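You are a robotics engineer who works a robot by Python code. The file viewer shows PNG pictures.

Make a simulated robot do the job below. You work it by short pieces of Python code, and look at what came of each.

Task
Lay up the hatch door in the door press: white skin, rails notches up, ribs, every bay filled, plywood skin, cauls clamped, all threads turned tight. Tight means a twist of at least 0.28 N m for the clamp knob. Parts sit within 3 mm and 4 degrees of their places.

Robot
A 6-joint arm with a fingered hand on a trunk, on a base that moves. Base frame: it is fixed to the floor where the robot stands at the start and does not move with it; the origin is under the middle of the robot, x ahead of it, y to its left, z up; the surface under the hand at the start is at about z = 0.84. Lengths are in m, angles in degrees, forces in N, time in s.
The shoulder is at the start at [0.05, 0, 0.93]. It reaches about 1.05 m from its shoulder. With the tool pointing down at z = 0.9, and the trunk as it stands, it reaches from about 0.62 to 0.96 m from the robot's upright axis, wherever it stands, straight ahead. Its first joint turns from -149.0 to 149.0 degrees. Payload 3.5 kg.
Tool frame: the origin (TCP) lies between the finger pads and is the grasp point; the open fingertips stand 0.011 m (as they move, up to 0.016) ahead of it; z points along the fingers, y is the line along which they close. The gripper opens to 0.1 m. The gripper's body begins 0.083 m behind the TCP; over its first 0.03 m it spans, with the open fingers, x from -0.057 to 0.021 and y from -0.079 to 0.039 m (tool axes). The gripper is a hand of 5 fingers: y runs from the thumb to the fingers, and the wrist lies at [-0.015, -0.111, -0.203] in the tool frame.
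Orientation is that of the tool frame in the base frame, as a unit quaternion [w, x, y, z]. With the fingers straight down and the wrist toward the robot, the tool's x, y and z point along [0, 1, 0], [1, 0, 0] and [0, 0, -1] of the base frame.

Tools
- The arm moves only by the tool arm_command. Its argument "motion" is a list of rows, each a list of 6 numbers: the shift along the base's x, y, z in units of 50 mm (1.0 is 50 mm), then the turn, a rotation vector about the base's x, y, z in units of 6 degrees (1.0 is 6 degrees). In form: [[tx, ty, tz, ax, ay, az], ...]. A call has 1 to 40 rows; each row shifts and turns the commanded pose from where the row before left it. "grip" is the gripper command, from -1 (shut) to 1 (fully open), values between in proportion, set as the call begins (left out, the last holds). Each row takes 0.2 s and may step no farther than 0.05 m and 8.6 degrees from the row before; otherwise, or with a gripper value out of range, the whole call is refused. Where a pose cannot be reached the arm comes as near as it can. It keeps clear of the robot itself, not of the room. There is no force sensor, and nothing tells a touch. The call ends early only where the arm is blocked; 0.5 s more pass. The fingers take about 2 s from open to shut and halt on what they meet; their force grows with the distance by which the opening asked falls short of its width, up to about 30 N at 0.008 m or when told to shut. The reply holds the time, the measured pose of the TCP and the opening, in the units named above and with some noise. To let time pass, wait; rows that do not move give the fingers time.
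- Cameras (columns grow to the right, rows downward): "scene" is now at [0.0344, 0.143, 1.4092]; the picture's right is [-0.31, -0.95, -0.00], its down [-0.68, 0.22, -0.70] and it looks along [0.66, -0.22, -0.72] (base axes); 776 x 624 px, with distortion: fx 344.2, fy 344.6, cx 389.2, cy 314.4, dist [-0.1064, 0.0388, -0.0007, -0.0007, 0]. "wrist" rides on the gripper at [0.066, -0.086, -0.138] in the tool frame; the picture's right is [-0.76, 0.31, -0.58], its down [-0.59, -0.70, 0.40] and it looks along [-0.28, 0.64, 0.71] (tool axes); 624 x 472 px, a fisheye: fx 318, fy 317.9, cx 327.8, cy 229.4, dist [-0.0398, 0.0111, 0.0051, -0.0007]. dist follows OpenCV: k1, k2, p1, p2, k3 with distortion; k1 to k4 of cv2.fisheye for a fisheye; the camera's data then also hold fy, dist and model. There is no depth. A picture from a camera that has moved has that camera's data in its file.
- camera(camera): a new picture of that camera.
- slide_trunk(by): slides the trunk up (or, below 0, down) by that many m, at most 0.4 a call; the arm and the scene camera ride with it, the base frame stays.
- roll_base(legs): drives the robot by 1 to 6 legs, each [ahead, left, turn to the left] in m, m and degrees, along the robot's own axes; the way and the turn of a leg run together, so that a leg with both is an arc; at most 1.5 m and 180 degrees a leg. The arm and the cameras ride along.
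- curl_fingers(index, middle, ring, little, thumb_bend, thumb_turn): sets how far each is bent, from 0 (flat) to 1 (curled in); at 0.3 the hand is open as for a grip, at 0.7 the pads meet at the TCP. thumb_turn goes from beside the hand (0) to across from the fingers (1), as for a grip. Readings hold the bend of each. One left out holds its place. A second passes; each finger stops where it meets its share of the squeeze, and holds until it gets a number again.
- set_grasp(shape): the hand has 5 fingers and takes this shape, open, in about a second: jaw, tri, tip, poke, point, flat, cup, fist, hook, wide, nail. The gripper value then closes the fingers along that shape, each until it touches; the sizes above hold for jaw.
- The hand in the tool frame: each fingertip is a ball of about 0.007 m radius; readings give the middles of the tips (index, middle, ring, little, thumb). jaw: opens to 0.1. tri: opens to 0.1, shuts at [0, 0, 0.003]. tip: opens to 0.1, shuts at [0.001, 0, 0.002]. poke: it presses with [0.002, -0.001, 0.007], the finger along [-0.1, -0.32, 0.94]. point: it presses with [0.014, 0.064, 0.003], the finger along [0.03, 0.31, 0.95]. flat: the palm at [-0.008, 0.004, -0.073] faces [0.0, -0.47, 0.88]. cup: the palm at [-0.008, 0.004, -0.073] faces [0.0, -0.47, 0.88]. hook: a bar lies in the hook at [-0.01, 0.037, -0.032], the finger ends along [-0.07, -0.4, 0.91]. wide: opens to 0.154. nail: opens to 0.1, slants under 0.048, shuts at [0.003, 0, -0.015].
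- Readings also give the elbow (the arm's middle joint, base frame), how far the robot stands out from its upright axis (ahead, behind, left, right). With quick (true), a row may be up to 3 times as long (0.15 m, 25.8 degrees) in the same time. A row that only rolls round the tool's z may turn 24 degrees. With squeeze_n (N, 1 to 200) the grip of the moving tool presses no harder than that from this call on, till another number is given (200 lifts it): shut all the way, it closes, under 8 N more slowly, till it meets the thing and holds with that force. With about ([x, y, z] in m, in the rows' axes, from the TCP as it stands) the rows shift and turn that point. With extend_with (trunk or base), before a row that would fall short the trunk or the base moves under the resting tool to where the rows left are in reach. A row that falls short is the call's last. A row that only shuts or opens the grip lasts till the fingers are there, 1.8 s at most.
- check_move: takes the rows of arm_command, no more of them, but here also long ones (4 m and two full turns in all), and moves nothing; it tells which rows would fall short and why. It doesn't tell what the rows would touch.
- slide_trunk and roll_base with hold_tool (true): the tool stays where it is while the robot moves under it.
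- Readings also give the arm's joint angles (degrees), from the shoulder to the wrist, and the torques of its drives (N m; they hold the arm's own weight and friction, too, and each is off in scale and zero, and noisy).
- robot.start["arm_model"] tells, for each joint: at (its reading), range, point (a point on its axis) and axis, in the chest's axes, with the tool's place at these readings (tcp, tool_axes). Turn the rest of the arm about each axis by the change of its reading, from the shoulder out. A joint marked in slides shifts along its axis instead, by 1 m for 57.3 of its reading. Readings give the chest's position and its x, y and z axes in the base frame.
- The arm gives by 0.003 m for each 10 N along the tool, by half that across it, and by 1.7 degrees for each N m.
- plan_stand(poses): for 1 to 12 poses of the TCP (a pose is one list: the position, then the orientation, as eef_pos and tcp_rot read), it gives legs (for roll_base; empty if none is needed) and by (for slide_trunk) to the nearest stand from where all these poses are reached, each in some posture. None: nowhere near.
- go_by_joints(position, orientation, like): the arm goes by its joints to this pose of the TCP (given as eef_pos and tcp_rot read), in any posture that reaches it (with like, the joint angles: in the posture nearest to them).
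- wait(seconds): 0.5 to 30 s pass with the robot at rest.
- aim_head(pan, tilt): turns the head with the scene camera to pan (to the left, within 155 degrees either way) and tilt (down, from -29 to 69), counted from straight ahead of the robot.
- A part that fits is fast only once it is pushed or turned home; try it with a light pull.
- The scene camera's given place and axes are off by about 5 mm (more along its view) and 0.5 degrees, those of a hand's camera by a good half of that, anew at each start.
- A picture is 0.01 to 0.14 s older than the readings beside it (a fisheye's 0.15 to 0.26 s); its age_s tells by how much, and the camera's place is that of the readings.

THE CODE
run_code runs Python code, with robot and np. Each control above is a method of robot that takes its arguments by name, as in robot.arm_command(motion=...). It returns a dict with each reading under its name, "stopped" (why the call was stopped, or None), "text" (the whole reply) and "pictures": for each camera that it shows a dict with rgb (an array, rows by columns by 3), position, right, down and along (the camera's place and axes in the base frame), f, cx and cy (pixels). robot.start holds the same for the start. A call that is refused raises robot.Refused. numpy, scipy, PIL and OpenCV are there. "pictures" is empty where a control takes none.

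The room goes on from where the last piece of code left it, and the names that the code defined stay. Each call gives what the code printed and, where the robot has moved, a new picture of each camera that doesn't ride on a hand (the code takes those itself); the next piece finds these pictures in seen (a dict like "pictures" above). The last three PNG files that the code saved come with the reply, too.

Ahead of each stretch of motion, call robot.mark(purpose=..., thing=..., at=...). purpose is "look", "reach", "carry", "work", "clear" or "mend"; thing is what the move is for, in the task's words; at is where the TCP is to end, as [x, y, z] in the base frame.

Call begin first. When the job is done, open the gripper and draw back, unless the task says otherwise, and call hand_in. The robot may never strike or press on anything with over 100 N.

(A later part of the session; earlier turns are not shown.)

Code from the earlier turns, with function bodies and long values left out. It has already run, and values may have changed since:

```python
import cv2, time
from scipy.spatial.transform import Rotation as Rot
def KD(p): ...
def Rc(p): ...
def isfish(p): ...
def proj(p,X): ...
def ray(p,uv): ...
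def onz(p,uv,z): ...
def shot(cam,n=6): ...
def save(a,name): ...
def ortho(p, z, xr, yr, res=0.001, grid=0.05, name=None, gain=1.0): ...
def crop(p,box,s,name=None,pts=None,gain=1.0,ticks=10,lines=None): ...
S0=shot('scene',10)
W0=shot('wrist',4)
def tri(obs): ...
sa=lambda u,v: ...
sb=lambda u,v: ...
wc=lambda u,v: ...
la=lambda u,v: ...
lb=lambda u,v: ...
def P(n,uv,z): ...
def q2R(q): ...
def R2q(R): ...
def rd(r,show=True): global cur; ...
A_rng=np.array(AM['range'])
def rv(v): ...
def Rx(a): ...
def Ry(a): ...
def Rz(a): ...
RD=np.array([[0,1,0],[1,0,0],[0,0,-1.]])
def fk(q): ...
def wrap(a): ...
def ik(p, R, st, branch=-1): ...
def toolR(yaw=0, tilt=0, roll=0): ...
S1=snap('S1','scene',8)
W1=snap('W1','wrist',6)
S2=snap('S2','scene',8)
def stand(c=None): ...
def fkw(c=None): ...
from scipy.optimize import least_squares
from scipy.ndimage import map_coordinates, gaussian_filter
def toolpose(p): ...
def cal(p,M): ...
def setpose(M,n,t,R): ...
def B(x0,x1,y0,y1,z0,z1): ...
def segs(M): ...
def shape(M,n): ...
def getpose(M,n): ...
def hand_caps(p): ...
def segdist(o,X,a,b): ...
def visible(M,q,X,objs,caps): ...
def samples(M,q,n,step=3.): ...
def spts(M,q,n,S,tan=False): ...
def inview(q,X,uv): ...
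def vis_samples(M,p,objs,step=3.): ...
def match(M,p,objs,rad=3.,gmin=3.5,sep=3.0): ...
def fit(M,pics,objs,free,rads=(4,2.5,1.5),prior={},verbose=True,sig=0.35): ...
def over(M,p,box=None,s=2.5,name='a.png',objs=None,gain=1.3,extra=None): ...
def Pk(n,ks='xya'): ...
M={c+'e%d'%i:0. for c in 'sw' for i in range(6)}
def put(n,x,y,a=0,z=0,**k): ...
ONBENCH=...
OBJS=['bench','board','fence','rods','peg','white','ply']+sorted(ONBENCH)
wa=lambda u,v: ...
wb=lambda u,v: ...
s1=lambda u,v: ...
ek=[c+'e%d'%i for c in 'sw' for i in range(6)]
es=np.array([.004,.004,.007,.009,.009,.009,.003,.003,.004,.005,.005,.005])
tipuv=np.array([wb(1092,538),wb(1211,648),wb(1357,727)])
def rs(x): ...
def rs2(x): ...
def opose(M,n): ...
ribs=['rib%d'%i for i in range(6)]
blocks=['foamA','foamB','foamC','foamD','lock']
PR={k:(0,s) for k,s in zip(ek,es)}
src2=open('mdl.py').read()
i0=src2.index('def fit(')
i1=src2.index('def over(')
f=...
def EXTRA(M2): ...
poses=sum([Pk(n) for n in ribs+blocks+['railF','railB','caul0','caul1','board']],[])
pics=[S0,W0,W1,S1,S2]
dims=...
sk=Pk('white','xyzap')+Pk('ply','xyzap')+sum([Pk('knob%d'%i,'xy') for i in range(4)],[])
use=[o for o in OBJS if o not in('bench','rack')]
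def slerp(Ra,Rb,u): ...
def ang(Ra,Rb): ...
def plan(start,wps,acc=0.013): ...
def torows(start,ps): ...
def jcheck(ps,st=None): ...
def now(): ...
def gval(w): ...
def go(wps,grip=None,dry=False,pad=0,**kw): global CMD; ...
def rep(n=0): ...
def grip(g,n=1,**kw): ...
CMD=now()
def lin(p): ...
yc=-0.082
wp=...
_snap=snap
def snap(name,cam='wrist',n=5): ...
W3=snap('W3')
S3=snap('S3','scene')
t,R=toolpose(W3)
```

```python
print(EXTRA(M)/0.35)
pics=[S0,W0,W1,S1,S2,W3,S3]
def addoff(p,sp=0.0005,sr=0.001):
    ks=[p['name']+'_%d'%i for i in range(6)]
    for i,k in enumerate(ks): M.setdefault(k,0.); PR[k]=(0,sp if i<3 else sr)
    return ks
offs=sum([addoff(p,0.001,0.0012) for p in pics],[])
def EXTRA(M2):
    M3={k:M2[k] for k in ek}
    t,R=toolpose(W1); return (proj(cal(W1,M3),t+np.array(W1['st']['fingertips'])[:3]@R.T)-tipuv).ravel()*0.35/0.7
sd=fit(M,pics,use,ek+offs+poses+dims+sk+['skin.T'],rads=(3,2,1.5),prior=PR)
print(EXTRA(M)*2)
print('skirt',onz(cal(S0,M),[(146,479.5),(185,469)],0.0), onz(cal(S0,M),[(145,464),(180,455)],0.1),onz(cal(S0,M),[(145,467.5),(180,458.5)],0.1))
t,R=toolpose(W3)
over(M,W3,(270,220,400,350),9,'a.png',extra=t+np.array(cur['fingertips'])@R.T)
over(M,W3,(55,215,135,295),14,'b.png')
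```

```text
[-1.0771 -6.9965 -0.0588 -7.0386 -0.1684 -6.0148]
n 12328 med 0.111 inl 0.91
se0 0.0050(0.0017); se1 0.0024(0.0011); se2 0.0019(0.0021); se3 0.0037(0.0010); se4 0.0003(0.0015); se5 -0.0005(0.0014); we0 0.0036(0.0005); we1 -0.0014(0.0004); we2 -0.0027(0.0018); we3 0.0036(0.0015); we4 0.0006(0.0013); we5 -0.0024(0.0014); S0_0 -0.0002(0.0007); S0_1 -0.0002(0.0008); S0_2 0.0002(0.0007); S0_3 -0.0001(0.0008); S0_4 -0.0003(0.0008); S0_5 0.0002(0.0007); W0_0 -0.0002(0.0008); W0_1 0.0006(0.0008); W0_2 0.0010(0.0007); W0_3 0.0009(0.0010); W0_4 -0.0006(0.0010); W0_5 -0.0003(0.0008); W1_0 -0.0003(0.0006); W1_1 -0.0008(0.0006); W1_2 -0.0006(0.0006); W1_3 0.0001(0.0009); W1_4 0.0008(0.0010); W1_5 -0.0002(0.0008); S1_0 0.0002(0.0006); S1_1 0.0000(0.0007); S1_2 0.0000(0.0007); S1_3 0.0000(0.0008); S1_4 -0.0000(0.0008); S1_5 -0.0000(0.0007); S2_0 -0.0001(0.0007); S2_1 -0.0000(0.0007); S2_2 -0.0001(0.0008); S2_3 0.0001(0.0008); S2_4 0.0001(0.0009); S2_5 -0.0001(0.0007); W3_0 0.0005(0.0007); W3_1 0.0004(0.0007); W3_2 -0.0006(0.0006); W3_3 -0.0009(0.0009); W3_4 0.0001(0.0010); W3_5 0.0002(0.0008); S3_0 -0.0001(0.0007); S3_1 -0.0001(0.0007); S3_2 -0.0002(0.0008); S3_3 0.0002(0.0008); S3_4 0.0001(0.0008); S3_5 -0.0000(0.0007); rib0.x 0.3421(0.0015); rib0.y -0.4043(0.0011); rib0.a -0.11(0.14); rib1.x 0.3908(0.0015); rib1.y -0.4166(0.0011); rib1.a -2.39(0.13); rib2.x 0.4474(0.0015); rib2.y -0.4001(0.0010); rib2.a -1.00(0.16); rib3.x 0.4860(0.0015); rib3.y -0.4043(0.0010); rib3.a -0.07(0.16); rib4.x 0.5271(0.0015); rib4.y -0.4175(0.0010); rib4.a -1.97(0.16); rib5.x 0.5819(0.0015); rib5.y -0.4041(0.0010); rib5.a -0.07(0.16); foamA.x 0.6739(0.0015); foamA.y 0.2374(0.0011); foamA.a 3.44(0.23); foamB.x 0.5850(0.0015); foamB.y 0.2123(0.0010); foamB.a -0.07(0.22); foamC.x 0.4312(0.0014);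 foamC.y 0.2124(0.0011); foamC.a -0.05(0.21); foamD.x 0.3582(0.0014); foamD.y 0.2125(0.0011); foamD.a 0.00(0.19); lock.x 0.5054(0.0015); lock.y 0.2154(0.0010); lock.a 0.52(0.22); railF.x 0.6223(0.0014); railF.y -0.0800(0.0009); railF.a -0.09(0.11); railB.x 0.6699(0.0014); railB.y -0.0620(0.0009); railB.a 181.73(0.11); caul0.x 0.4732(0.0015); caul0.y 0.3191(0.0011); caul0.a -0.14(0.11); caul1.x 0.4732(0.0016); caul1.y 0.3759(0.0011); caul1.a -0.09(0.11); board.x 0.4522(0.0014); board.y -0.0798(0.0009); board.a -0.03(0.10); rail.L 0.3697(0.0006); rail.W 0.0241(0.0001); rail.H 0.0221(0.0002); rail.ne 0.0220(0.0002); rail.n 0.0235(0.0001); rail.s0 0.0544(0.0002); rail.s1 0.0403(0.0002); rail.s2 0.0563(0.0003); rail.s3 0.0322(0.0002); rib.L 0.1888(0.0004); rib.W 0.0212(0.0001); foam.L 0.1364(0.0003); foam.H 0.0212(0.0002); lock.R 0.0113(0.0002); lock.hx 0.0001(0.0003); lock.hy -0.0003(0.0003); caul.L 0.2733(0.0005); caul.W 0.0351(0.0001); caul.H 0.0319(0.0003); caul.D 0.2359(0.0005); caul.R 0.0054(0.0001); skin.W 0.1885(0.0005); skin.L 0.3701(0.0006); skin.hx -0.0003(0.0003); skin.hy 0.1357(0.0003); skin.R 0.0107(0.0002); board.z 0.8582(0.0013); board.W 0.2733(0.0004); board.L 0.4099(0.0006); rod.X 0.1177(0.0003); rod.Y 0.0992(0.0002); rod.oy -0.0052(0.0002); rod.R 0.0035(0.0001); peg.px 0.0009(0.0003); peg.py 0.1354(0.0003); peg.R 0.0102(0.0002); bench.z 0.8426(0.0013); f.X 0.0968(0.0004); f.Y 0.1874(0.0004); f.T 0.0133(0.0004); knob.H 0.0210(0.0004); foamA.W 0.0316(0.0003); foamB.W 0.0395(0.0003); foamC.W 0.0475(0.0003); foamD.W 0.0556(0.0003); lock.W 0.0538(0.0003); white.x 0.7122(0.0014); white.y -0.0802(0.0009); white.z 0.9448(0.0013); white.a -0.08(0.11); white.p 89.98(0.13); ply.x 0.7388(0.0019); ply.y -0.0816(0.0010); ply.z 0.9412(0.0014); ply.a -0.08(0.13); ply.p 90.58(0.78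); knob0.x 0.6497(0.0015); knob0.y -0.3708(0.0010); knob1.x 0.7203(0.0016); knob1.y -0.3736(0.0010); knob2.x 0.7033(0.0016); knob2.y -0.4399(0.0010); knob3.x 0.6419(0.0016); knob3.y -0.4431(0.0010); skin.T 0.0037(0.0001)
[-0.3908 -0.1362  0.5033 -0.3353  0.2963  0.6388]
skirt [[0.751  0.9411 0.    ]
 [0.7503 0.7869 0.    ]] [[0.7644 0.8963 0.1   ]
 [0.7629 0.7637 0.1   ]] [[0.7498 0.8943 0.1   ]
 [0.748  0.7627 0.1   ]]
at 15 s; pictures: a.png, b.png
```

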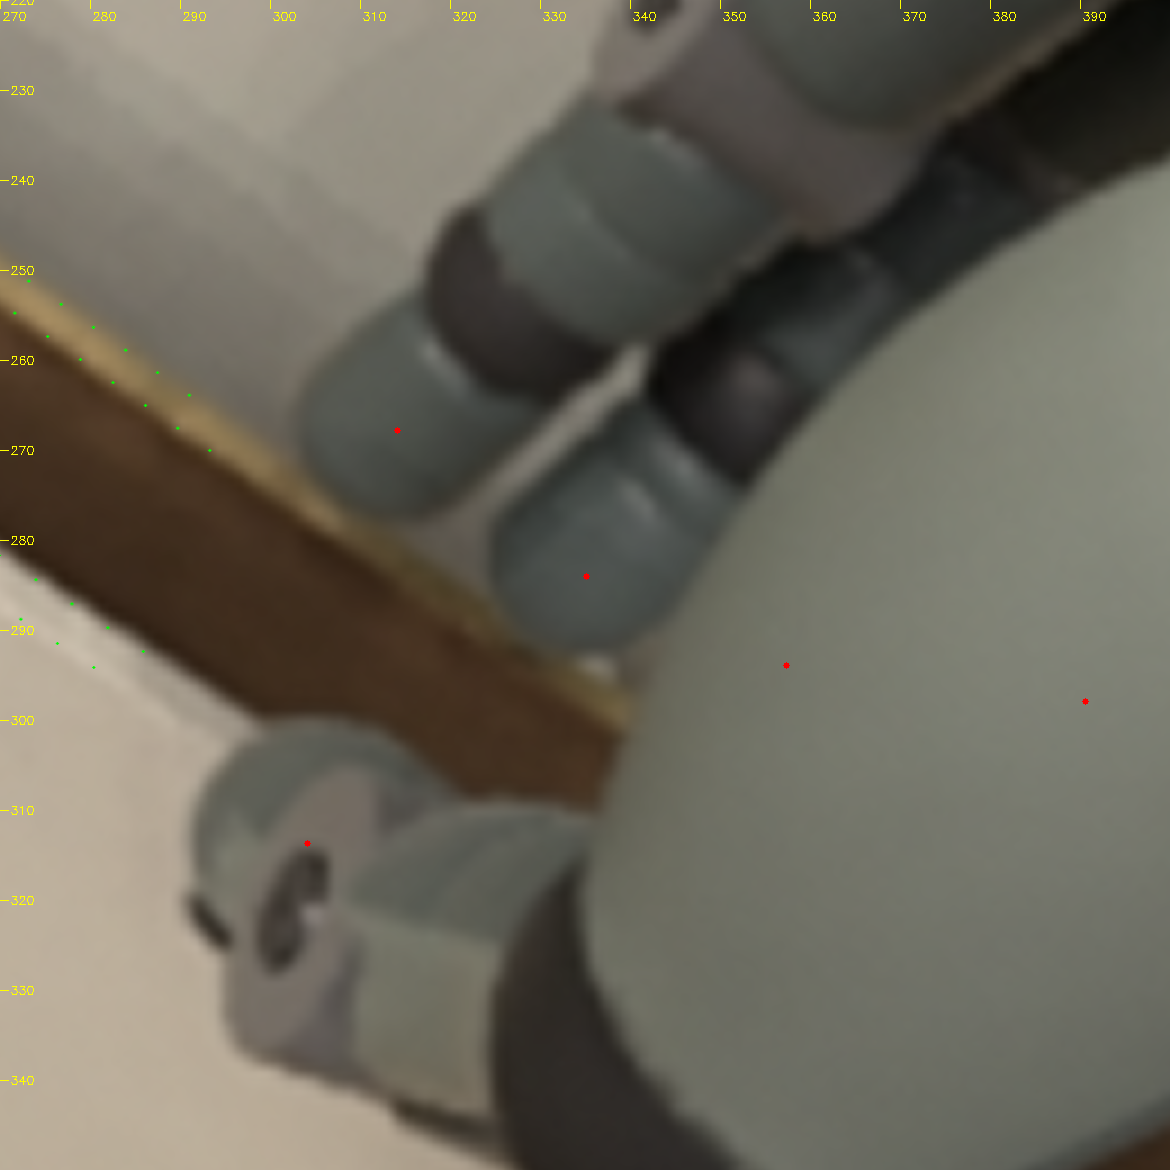

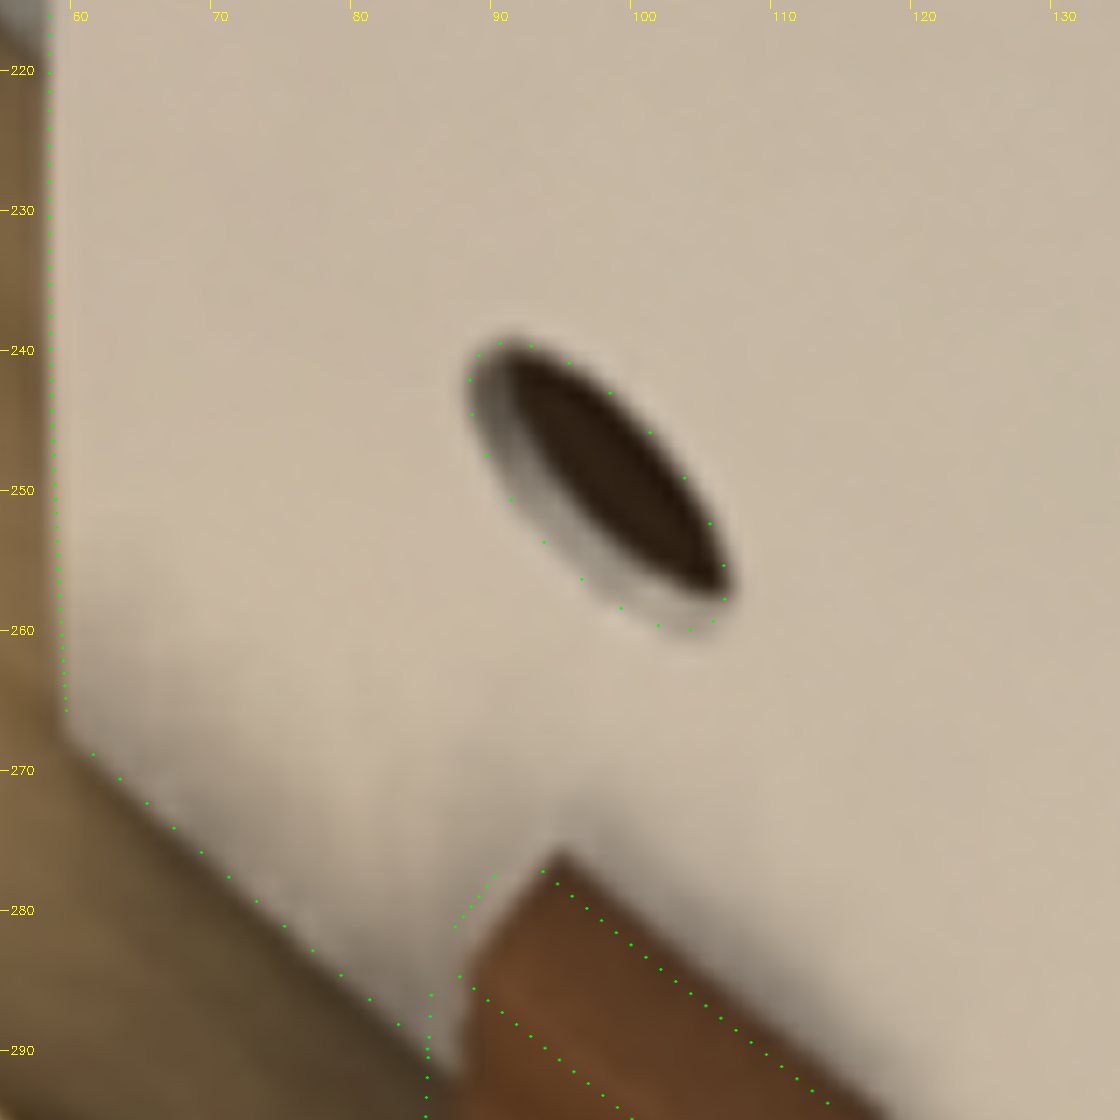

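```python
def truetool(p,M_=None):
    M_=M_ or M; n=p['name']; t,R=toolpose(p)
    if n+'_0' in M_:
        e=np.array([M_[n+'_%d'%i] for i in range(6)]); Q=rv(e[3:])
        t=p['position']+e[:3]+Q@(t-p['position']); R=Q@R
    return t,R
tt,Rt=truetool(W3); print(tt,CMD[0],np.degrees(Rot.from_matrix(Rt@CMD[1].T).as_rotvec()))
d=CMD[0]-tt
go([(np.array([0.7102,-0.080,1.048])+d,toolR(0,14),0.012,0.01),(np.array([0.7102,-0.080,1.0225])+d,toolR(0,14),0.008)])
W4=snap('W4',n=3)
go([(CMD[0]+[0.0018,0,0],CMD[1],0.001)],grip=-1,pad=3)
print(cur['fingertips'])
W5=snap('W5')
crop(W4,(230,200,430,400),5,'a.png',gain=1.3); over(M,W5,None,2.6,'b.png')
```

```text
[ 0.7054 -0.082   1.0643] [ 0.706 -0.082  1.064] [-0.1201  0.2179  0.0742]
t 16.4 rows 5 tcp [ 0.7097 -0.0803  1.0236] err mm [-1.1 -0.2  1.4] deg [-0.14  0.   -0.24] eef-cam [ 1.4 -1.5 -0.7] w 0.0164 
   q [39.8, 96.6, 0.0, 15.5, 35.4, -58.5, -48.0] tq [-1.2, 15.69, -0.79, 5.11, 0.67, 1.18, -0.19] bend [0.66, 0.66, 0.64, 0.62, 0.64, 1.0]
t 18.4 rows 5 tcp [ 0.7111 -0.0803  1.0217] err mm [-1.5 -0.3 -0.5] deg [-0.1   0.23 -0.16] eef-cam [ 1.2 -1.2  0.6] w 0.0 
   q [39.8, 96.6, 0.0, 15.6, 35.3, -58.5, -48.0] tq [-1.98, 17.62, -0.16, 4.53, 0.87, 1.13, 0.01] bend [0.71, 0.71, 0.71, 0.7, 0.68, 1.0]
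[[0.007, 0.004, 0.0003], [-0.0097, 0.0037, 0.0043], [-0.028, 0.005, 0.0013], [-0.0415, 0.0093, -0.0124], [-0.0002, -0.0093, 0.002]]
at 18 s; pictures: scene, a.png, b.png
```

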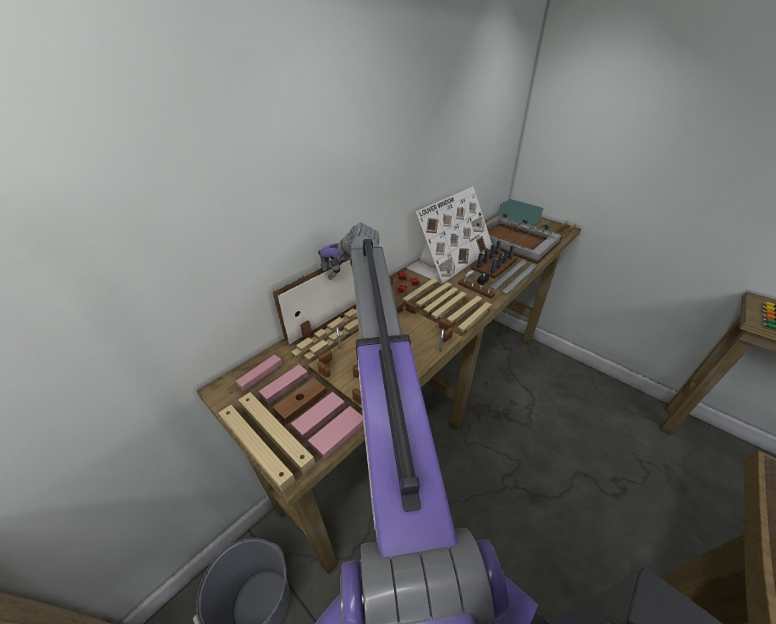

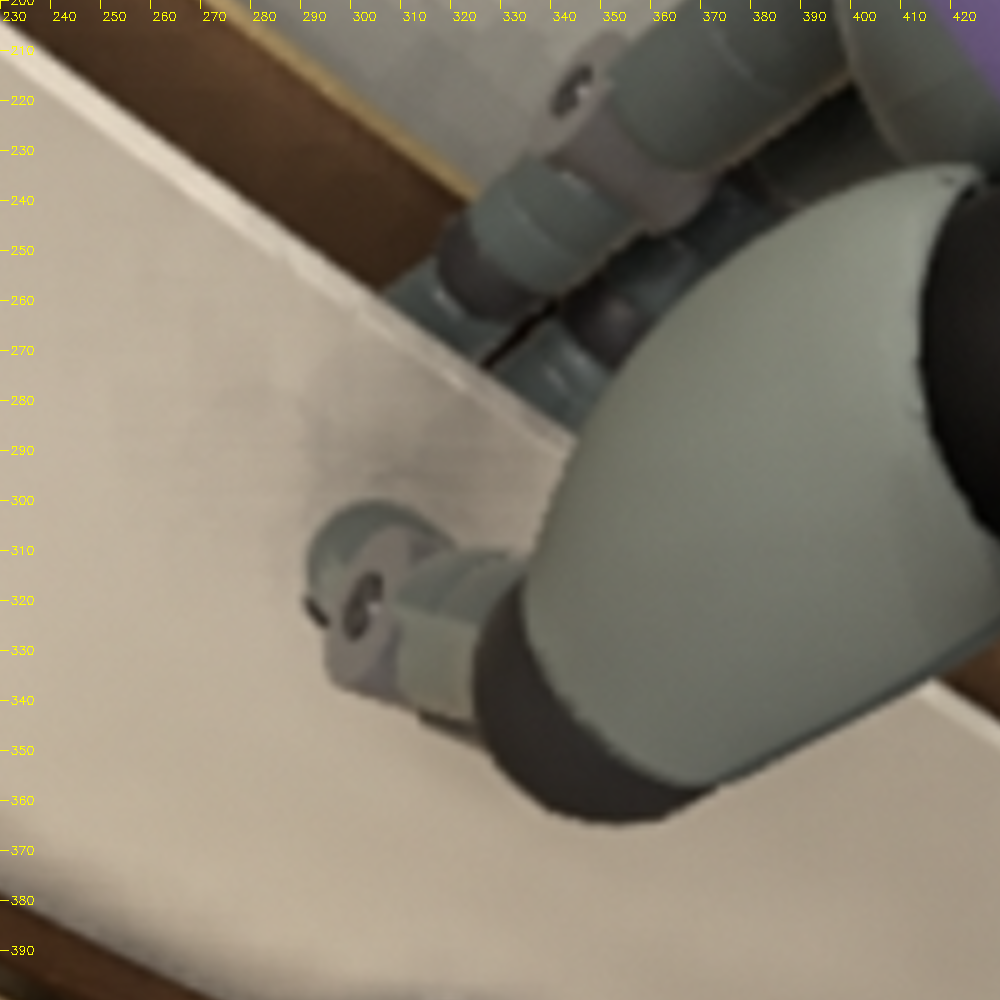

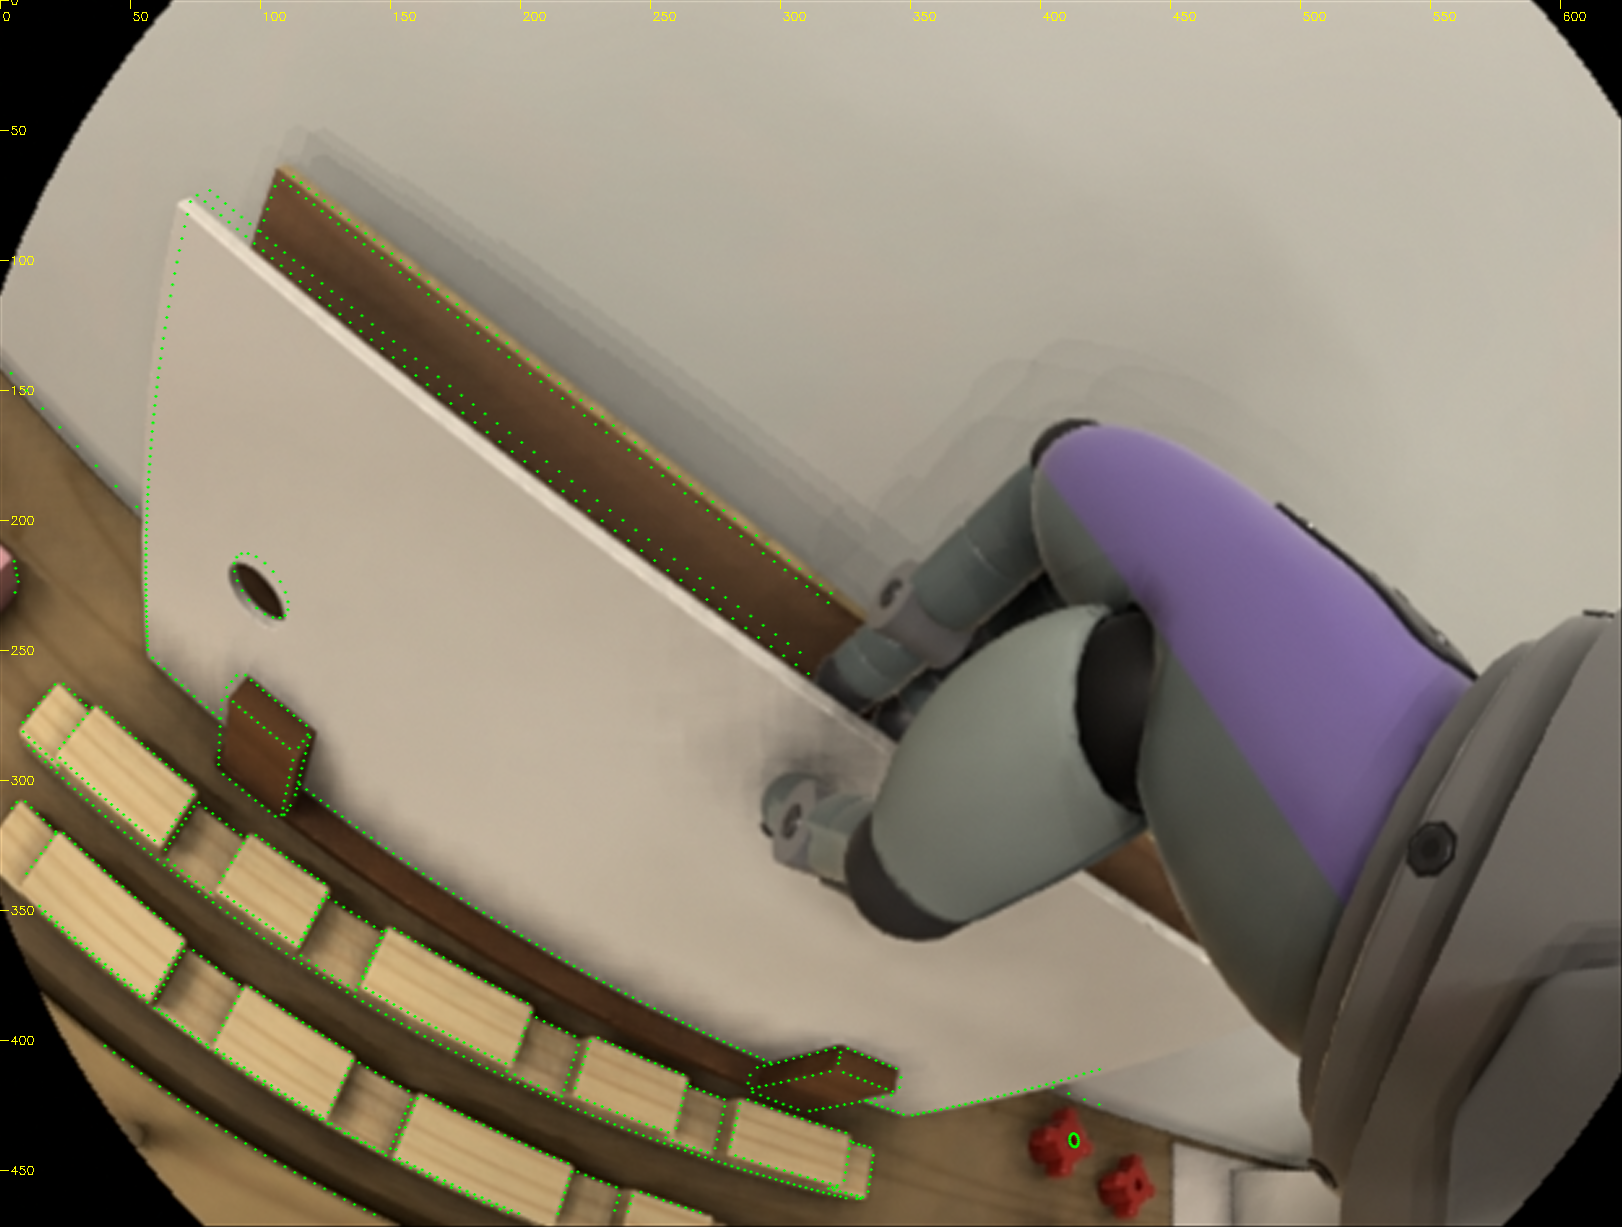

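```python
robot.mark(purpose="carry",thing="white skin",at=[0.372,-0.08,0.90])
p=CMD[0].copy()
go([(p+[0.002,0,0.02],toolR(0,14),0.008,0.008),(p+[0.002,0,0.058],toolR(0,1),0.02,0.012),(p+[-0.012,0,0.078],toolR(0,1),0.015)])
print(cur['fingertips'])
W6=snap('W6'); S6=snap('S6','scene',3)
M['white.z']+=0.078; M['white.x']-=0.014
over(M,W6,None,2.6,'a.png'); crop(S6,(250,170,450,370),6,'b.png')
```

```text
t 20.5 rows 8 tcp [ 0.7009 -0.0807  1.0998] err mm [ 0.4 -0.7 -0.4] deg [-0.14  0.21 -0.05] eef-cam [ 0.5 -1.   1.3] w 0.0 
   q [38.3, 104.3, 0.0, 18.1, 23.1, -74.1, -38.6] tq [-0.29, 19.07, -0.67, 9.22, 0.82, 1.38, -0.11] bend [0.71, 0.71, 0.73, 0.74, 0.68, 1.0]
[[0.0047, 0.0048, 0.0008], [-0.0113, 0.002, 0.004], [-0.0269, 0.0003, -0.0013], [-0.0415, 0.0024, -0.0138], [0.001, -0.009, 0.0023]]
at 21 s; pictures: scene, a.png, b.png
```

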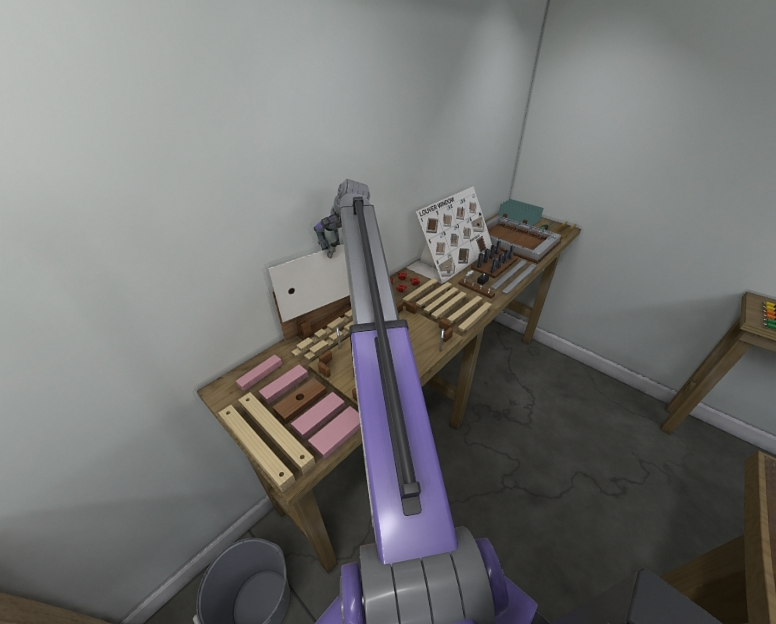

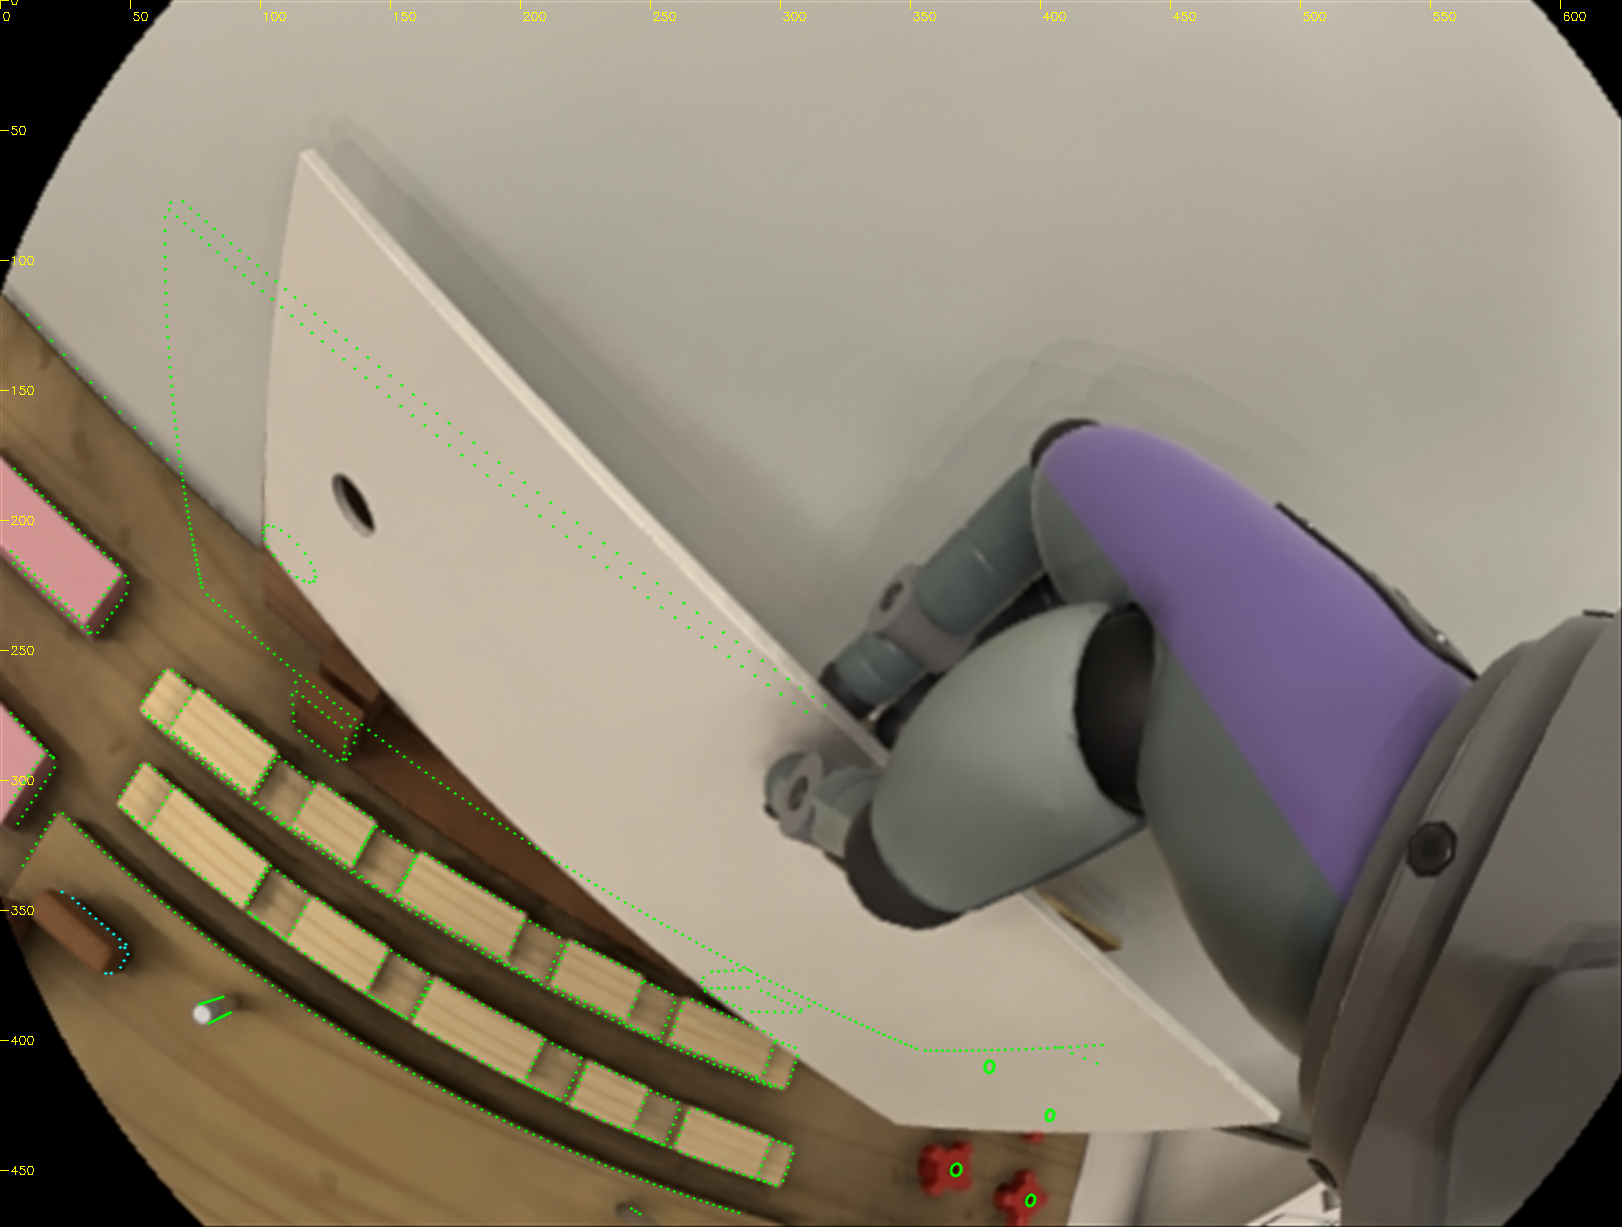

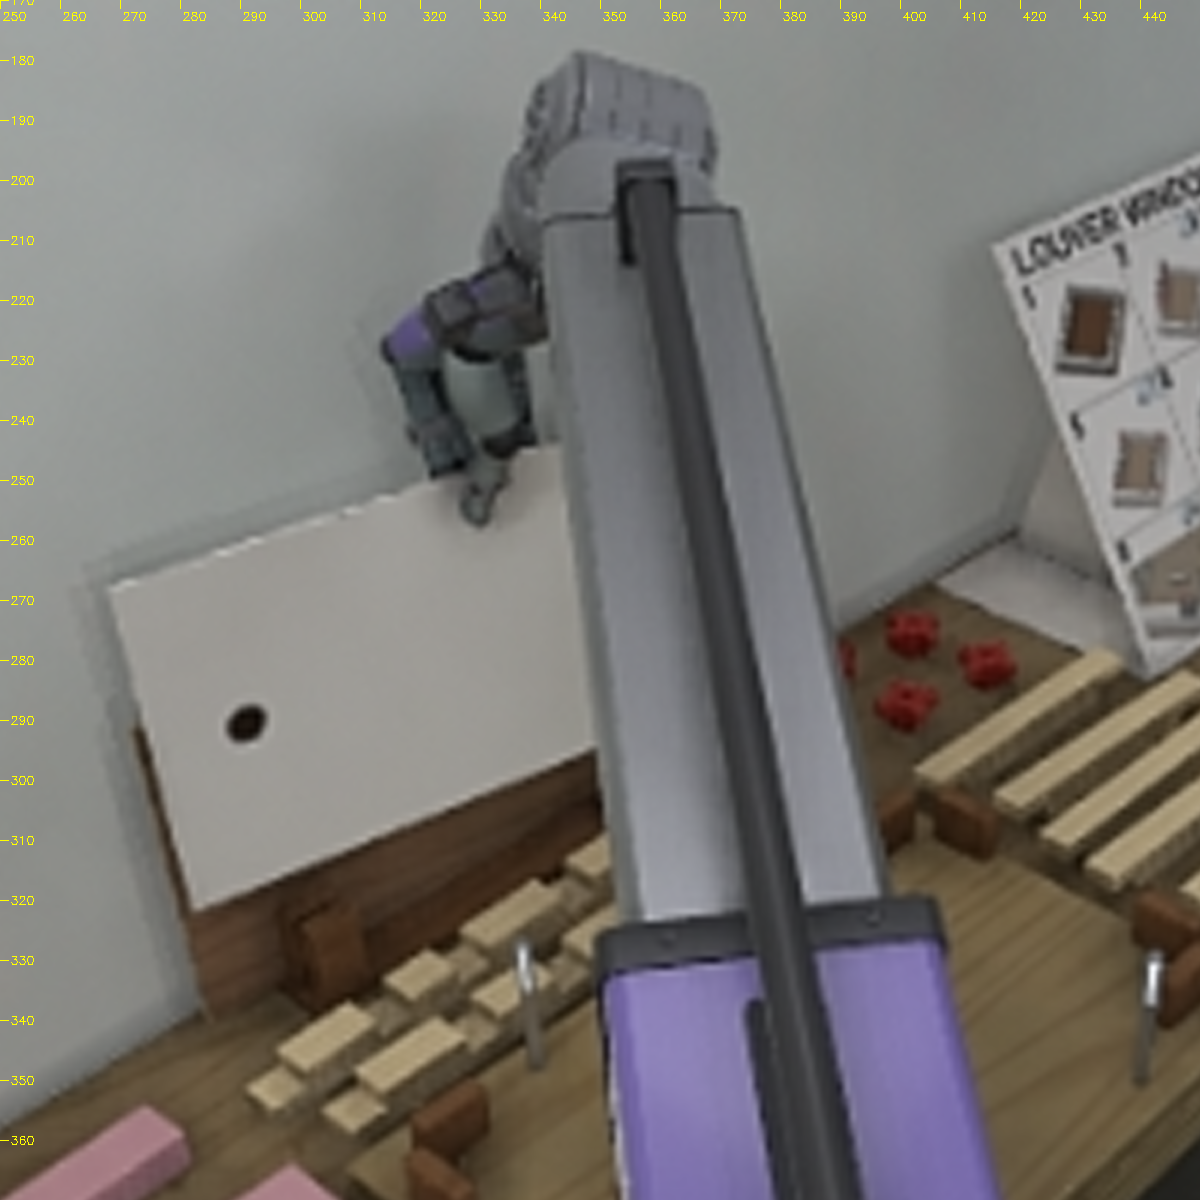

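```python
def opose(M,n):
    g=lambda k:M.get(n+'.'+k,0.)
    R=Rz(g('a'))@Ry(g('p'))@Rx(g('r'))
    if n+'.R0' in M: R=R@M[n+'.R0']
    return np.array([g('x'),g('y'),g('z')]),R
def setpose(M,n,t,R):
    ONBENCH.discard(n)
    M.update({n+'.x':float(t[0]),n+'.y':float(t[1]),n+'.z':float(t[2]),n+'.a':0.,n+'.p':0.,n+'.r':0.,n+'.R0':np.array(R)})
def eul(R): return Rot.from_matrix(R).as_euler('ZYX',degrees=True).round(2)
Mstart=dict(M); Mstart['white.z']-=0.078; Mstart['white.x']+=0.014
setpose(M,'ply',[0.7362,-0.0802,0.9448],Ry(90))
def pnp(n,obs,t0,R0_):
    def f(x):
        R=rv(x[3:])@R0_
        return np.concatenate([proj(cal(p,M),x[:3]+R@np.array(L))-uv for p,L,uv in obs])
    s=least_squares(f,np.r_[t0,0,0,0]); setpose(M,n,s.x[:3],rv(s.x[3:])@R0_); print('pnp',s.fun.round(1))
w,l=M['skin.W']/2,M['skin.L']/2
ov=lambda u,v:(u/2.6,v/2.6)
pnp('white',[(W6,(-w,l,-0.0018),ov(300,153)),(W6,(w,l,-0.0018),ov(264,545)),(W6,(w,-l,-0.0018),ov(895,1123)),(W6,(-w,-l,-0.0018),ov(1277,1122)),(W6,(0,0.1357,-0.0018),ov(353,505))],[0.7,-0.08,1.02],Ry(90))
def EXTRA(M2): return np.zeros(0)
STATIC=['board','fence','rods','peg']
def locate(p,ref,rads=(3,1.5),sp=0.001,sr=0.0015):
    ks=addoff(p,sp,sr); fit(M,[p],ref,ks,rads=rads,prior=PR,verbose=False); print(p['name'],'off mm',np.round([M[k]*1000 for k in ks],1))
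def fitobj(n,ps,ks='xyzapr',rads=(3,2,1.2),prior=None,verbose=False):
    sd=fit(M,ps,[n],Pk(n,ks),rads=rads,verbose=verbose,prior=prior or {})
    t,R=getpose(M,n); print(n,t,'eul',eul(R),'sd',np.array([v*(1000 if k[-1] in 'xyz' else 1) for k,v in sd.items()]).round(2))
def inhand(n,p):
    t,R=truetool(p); to,Ro=getpose(M,n); return R.T@(to-t),R.T@Ro
locate(W6,['railF','railB','foamA','foamB','rods','board'])
fitobj('white',[W6,S6])
H=inhand('white',W6); print(H[0],eul(RD@H[1]@Ry(-90)))
t,R=getpose(M,'white'); print([ (t+R@[a*w,b*l,0]).round(4) for a in(-1,1) for b in(1,-1)])
over(M,W6,None,2.6,'a.png')
```

```text
pnp [ 0.1 -0.1  0.1 -0.6  0.7  0.4 -0.5 -0.2 -0.4  0.4]
W6 off mm [ 0.2  0.5  1.7 -0.4 -0.6 -1.6]
white [ 0.6977 -0.0814  1.0235] eul [-147.62   88.71 -135.97] sd [0.13 0.21 0.21 0.04 0.05 0.09]
[-0.0007 -0.0045  0.078 ] [-11.51   1.77  -0.9 ]
[array([0.7368, 0.101 , 1.1148]), array([ 0.6622, -0.2614,  1.1206]), array([0.7332, 0.0987, 0.9264]), array([ 0.6586, -0.2637,  0.9322])]
at 21 s; pictures: a.png
```

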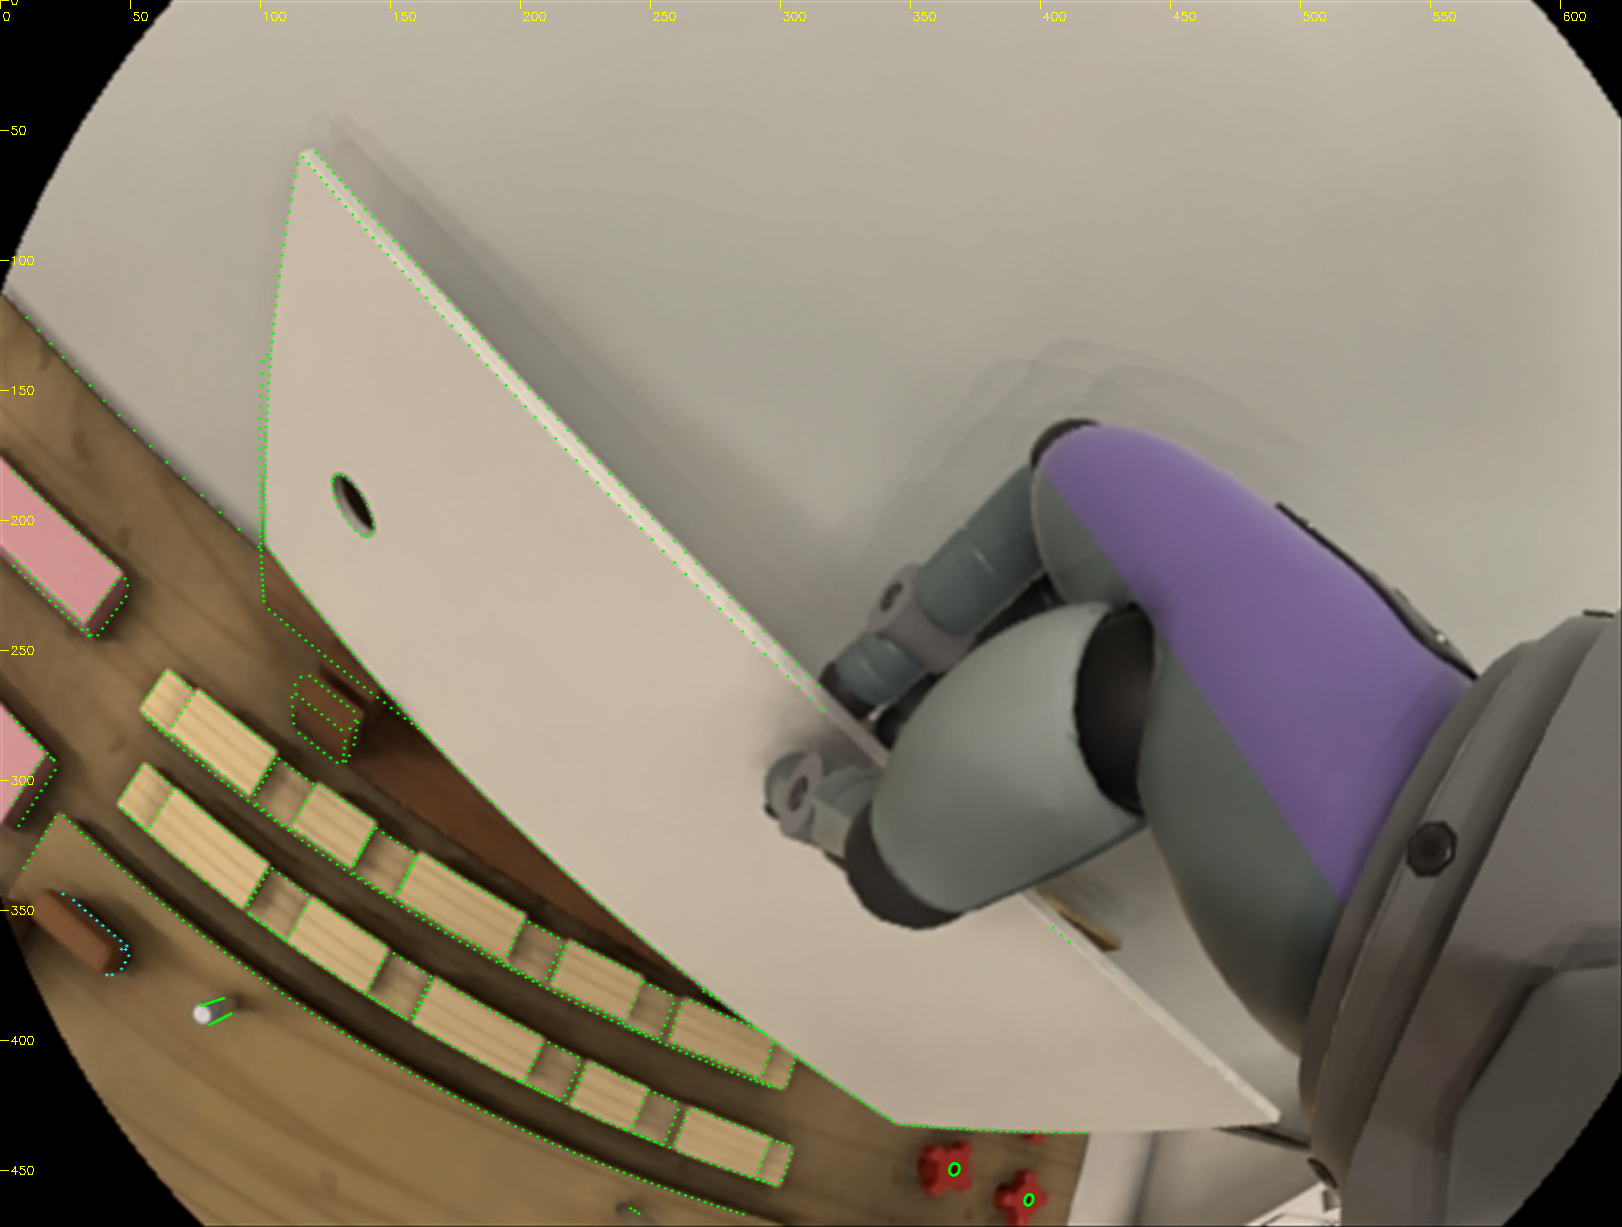

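```python
def hand_for(H,t,R):
    Rt=R@H[1].T; return np.asarray(t)-Rt@H[0],Rt
def skin_at(g,pinch):  # g: tilt from upright; pinch: TCP place
    R=Ry(90-g); Rt=R@H[1].T; return np.array(pinch),Rt
go([skin_at(3,(0.665,-0.08,1.118))+(0.02,0.02),skin_at(25,(0.56,-0.08,1.13))+(0.03,0.04),skin_at(55,(0.45,-0.08,1.11))+(0.025,)])
print(cur['fingertips'])
W7=snap('W7'); S7=snap('S7','scene',3)
t,R=toolpose(W7); setpose(M,'white',t+R@H[0],R@H[1])
over(M,W7,None,2.6,'a.png'); crop(S7,(270,170,470,420),5,'b.png')
```

```text
t 24.7 rows 15 tcp [ 0.4491 -0.0799  1.1095] err mm [-0.9  0.1 -0.5] deg [ 0.23  0.28 -0.04] eef-cam [ 1.8 -0.8 -0.1] w 0.0 
   q [64.2, 92.8, 0.0, 4.5, 92.2, -71.7, -97.0] tq [-0.37, 13.84, -0.39, 1.47, 2.06, 0.36, -0.05] bend [0.71, 0.72, 0.72, 0.74, 0.68, 1.0]
[[0.0047, 0.0048, 0.0008], [-0.0113, 0.002, 0.004], [-0.027, 0.0008, -0.0007], [-0.0415, 0.0024, -0.0138], [0.001, -0.009, 0.0023]]
at 25 s; pictures: scene, a.png, b.png
```

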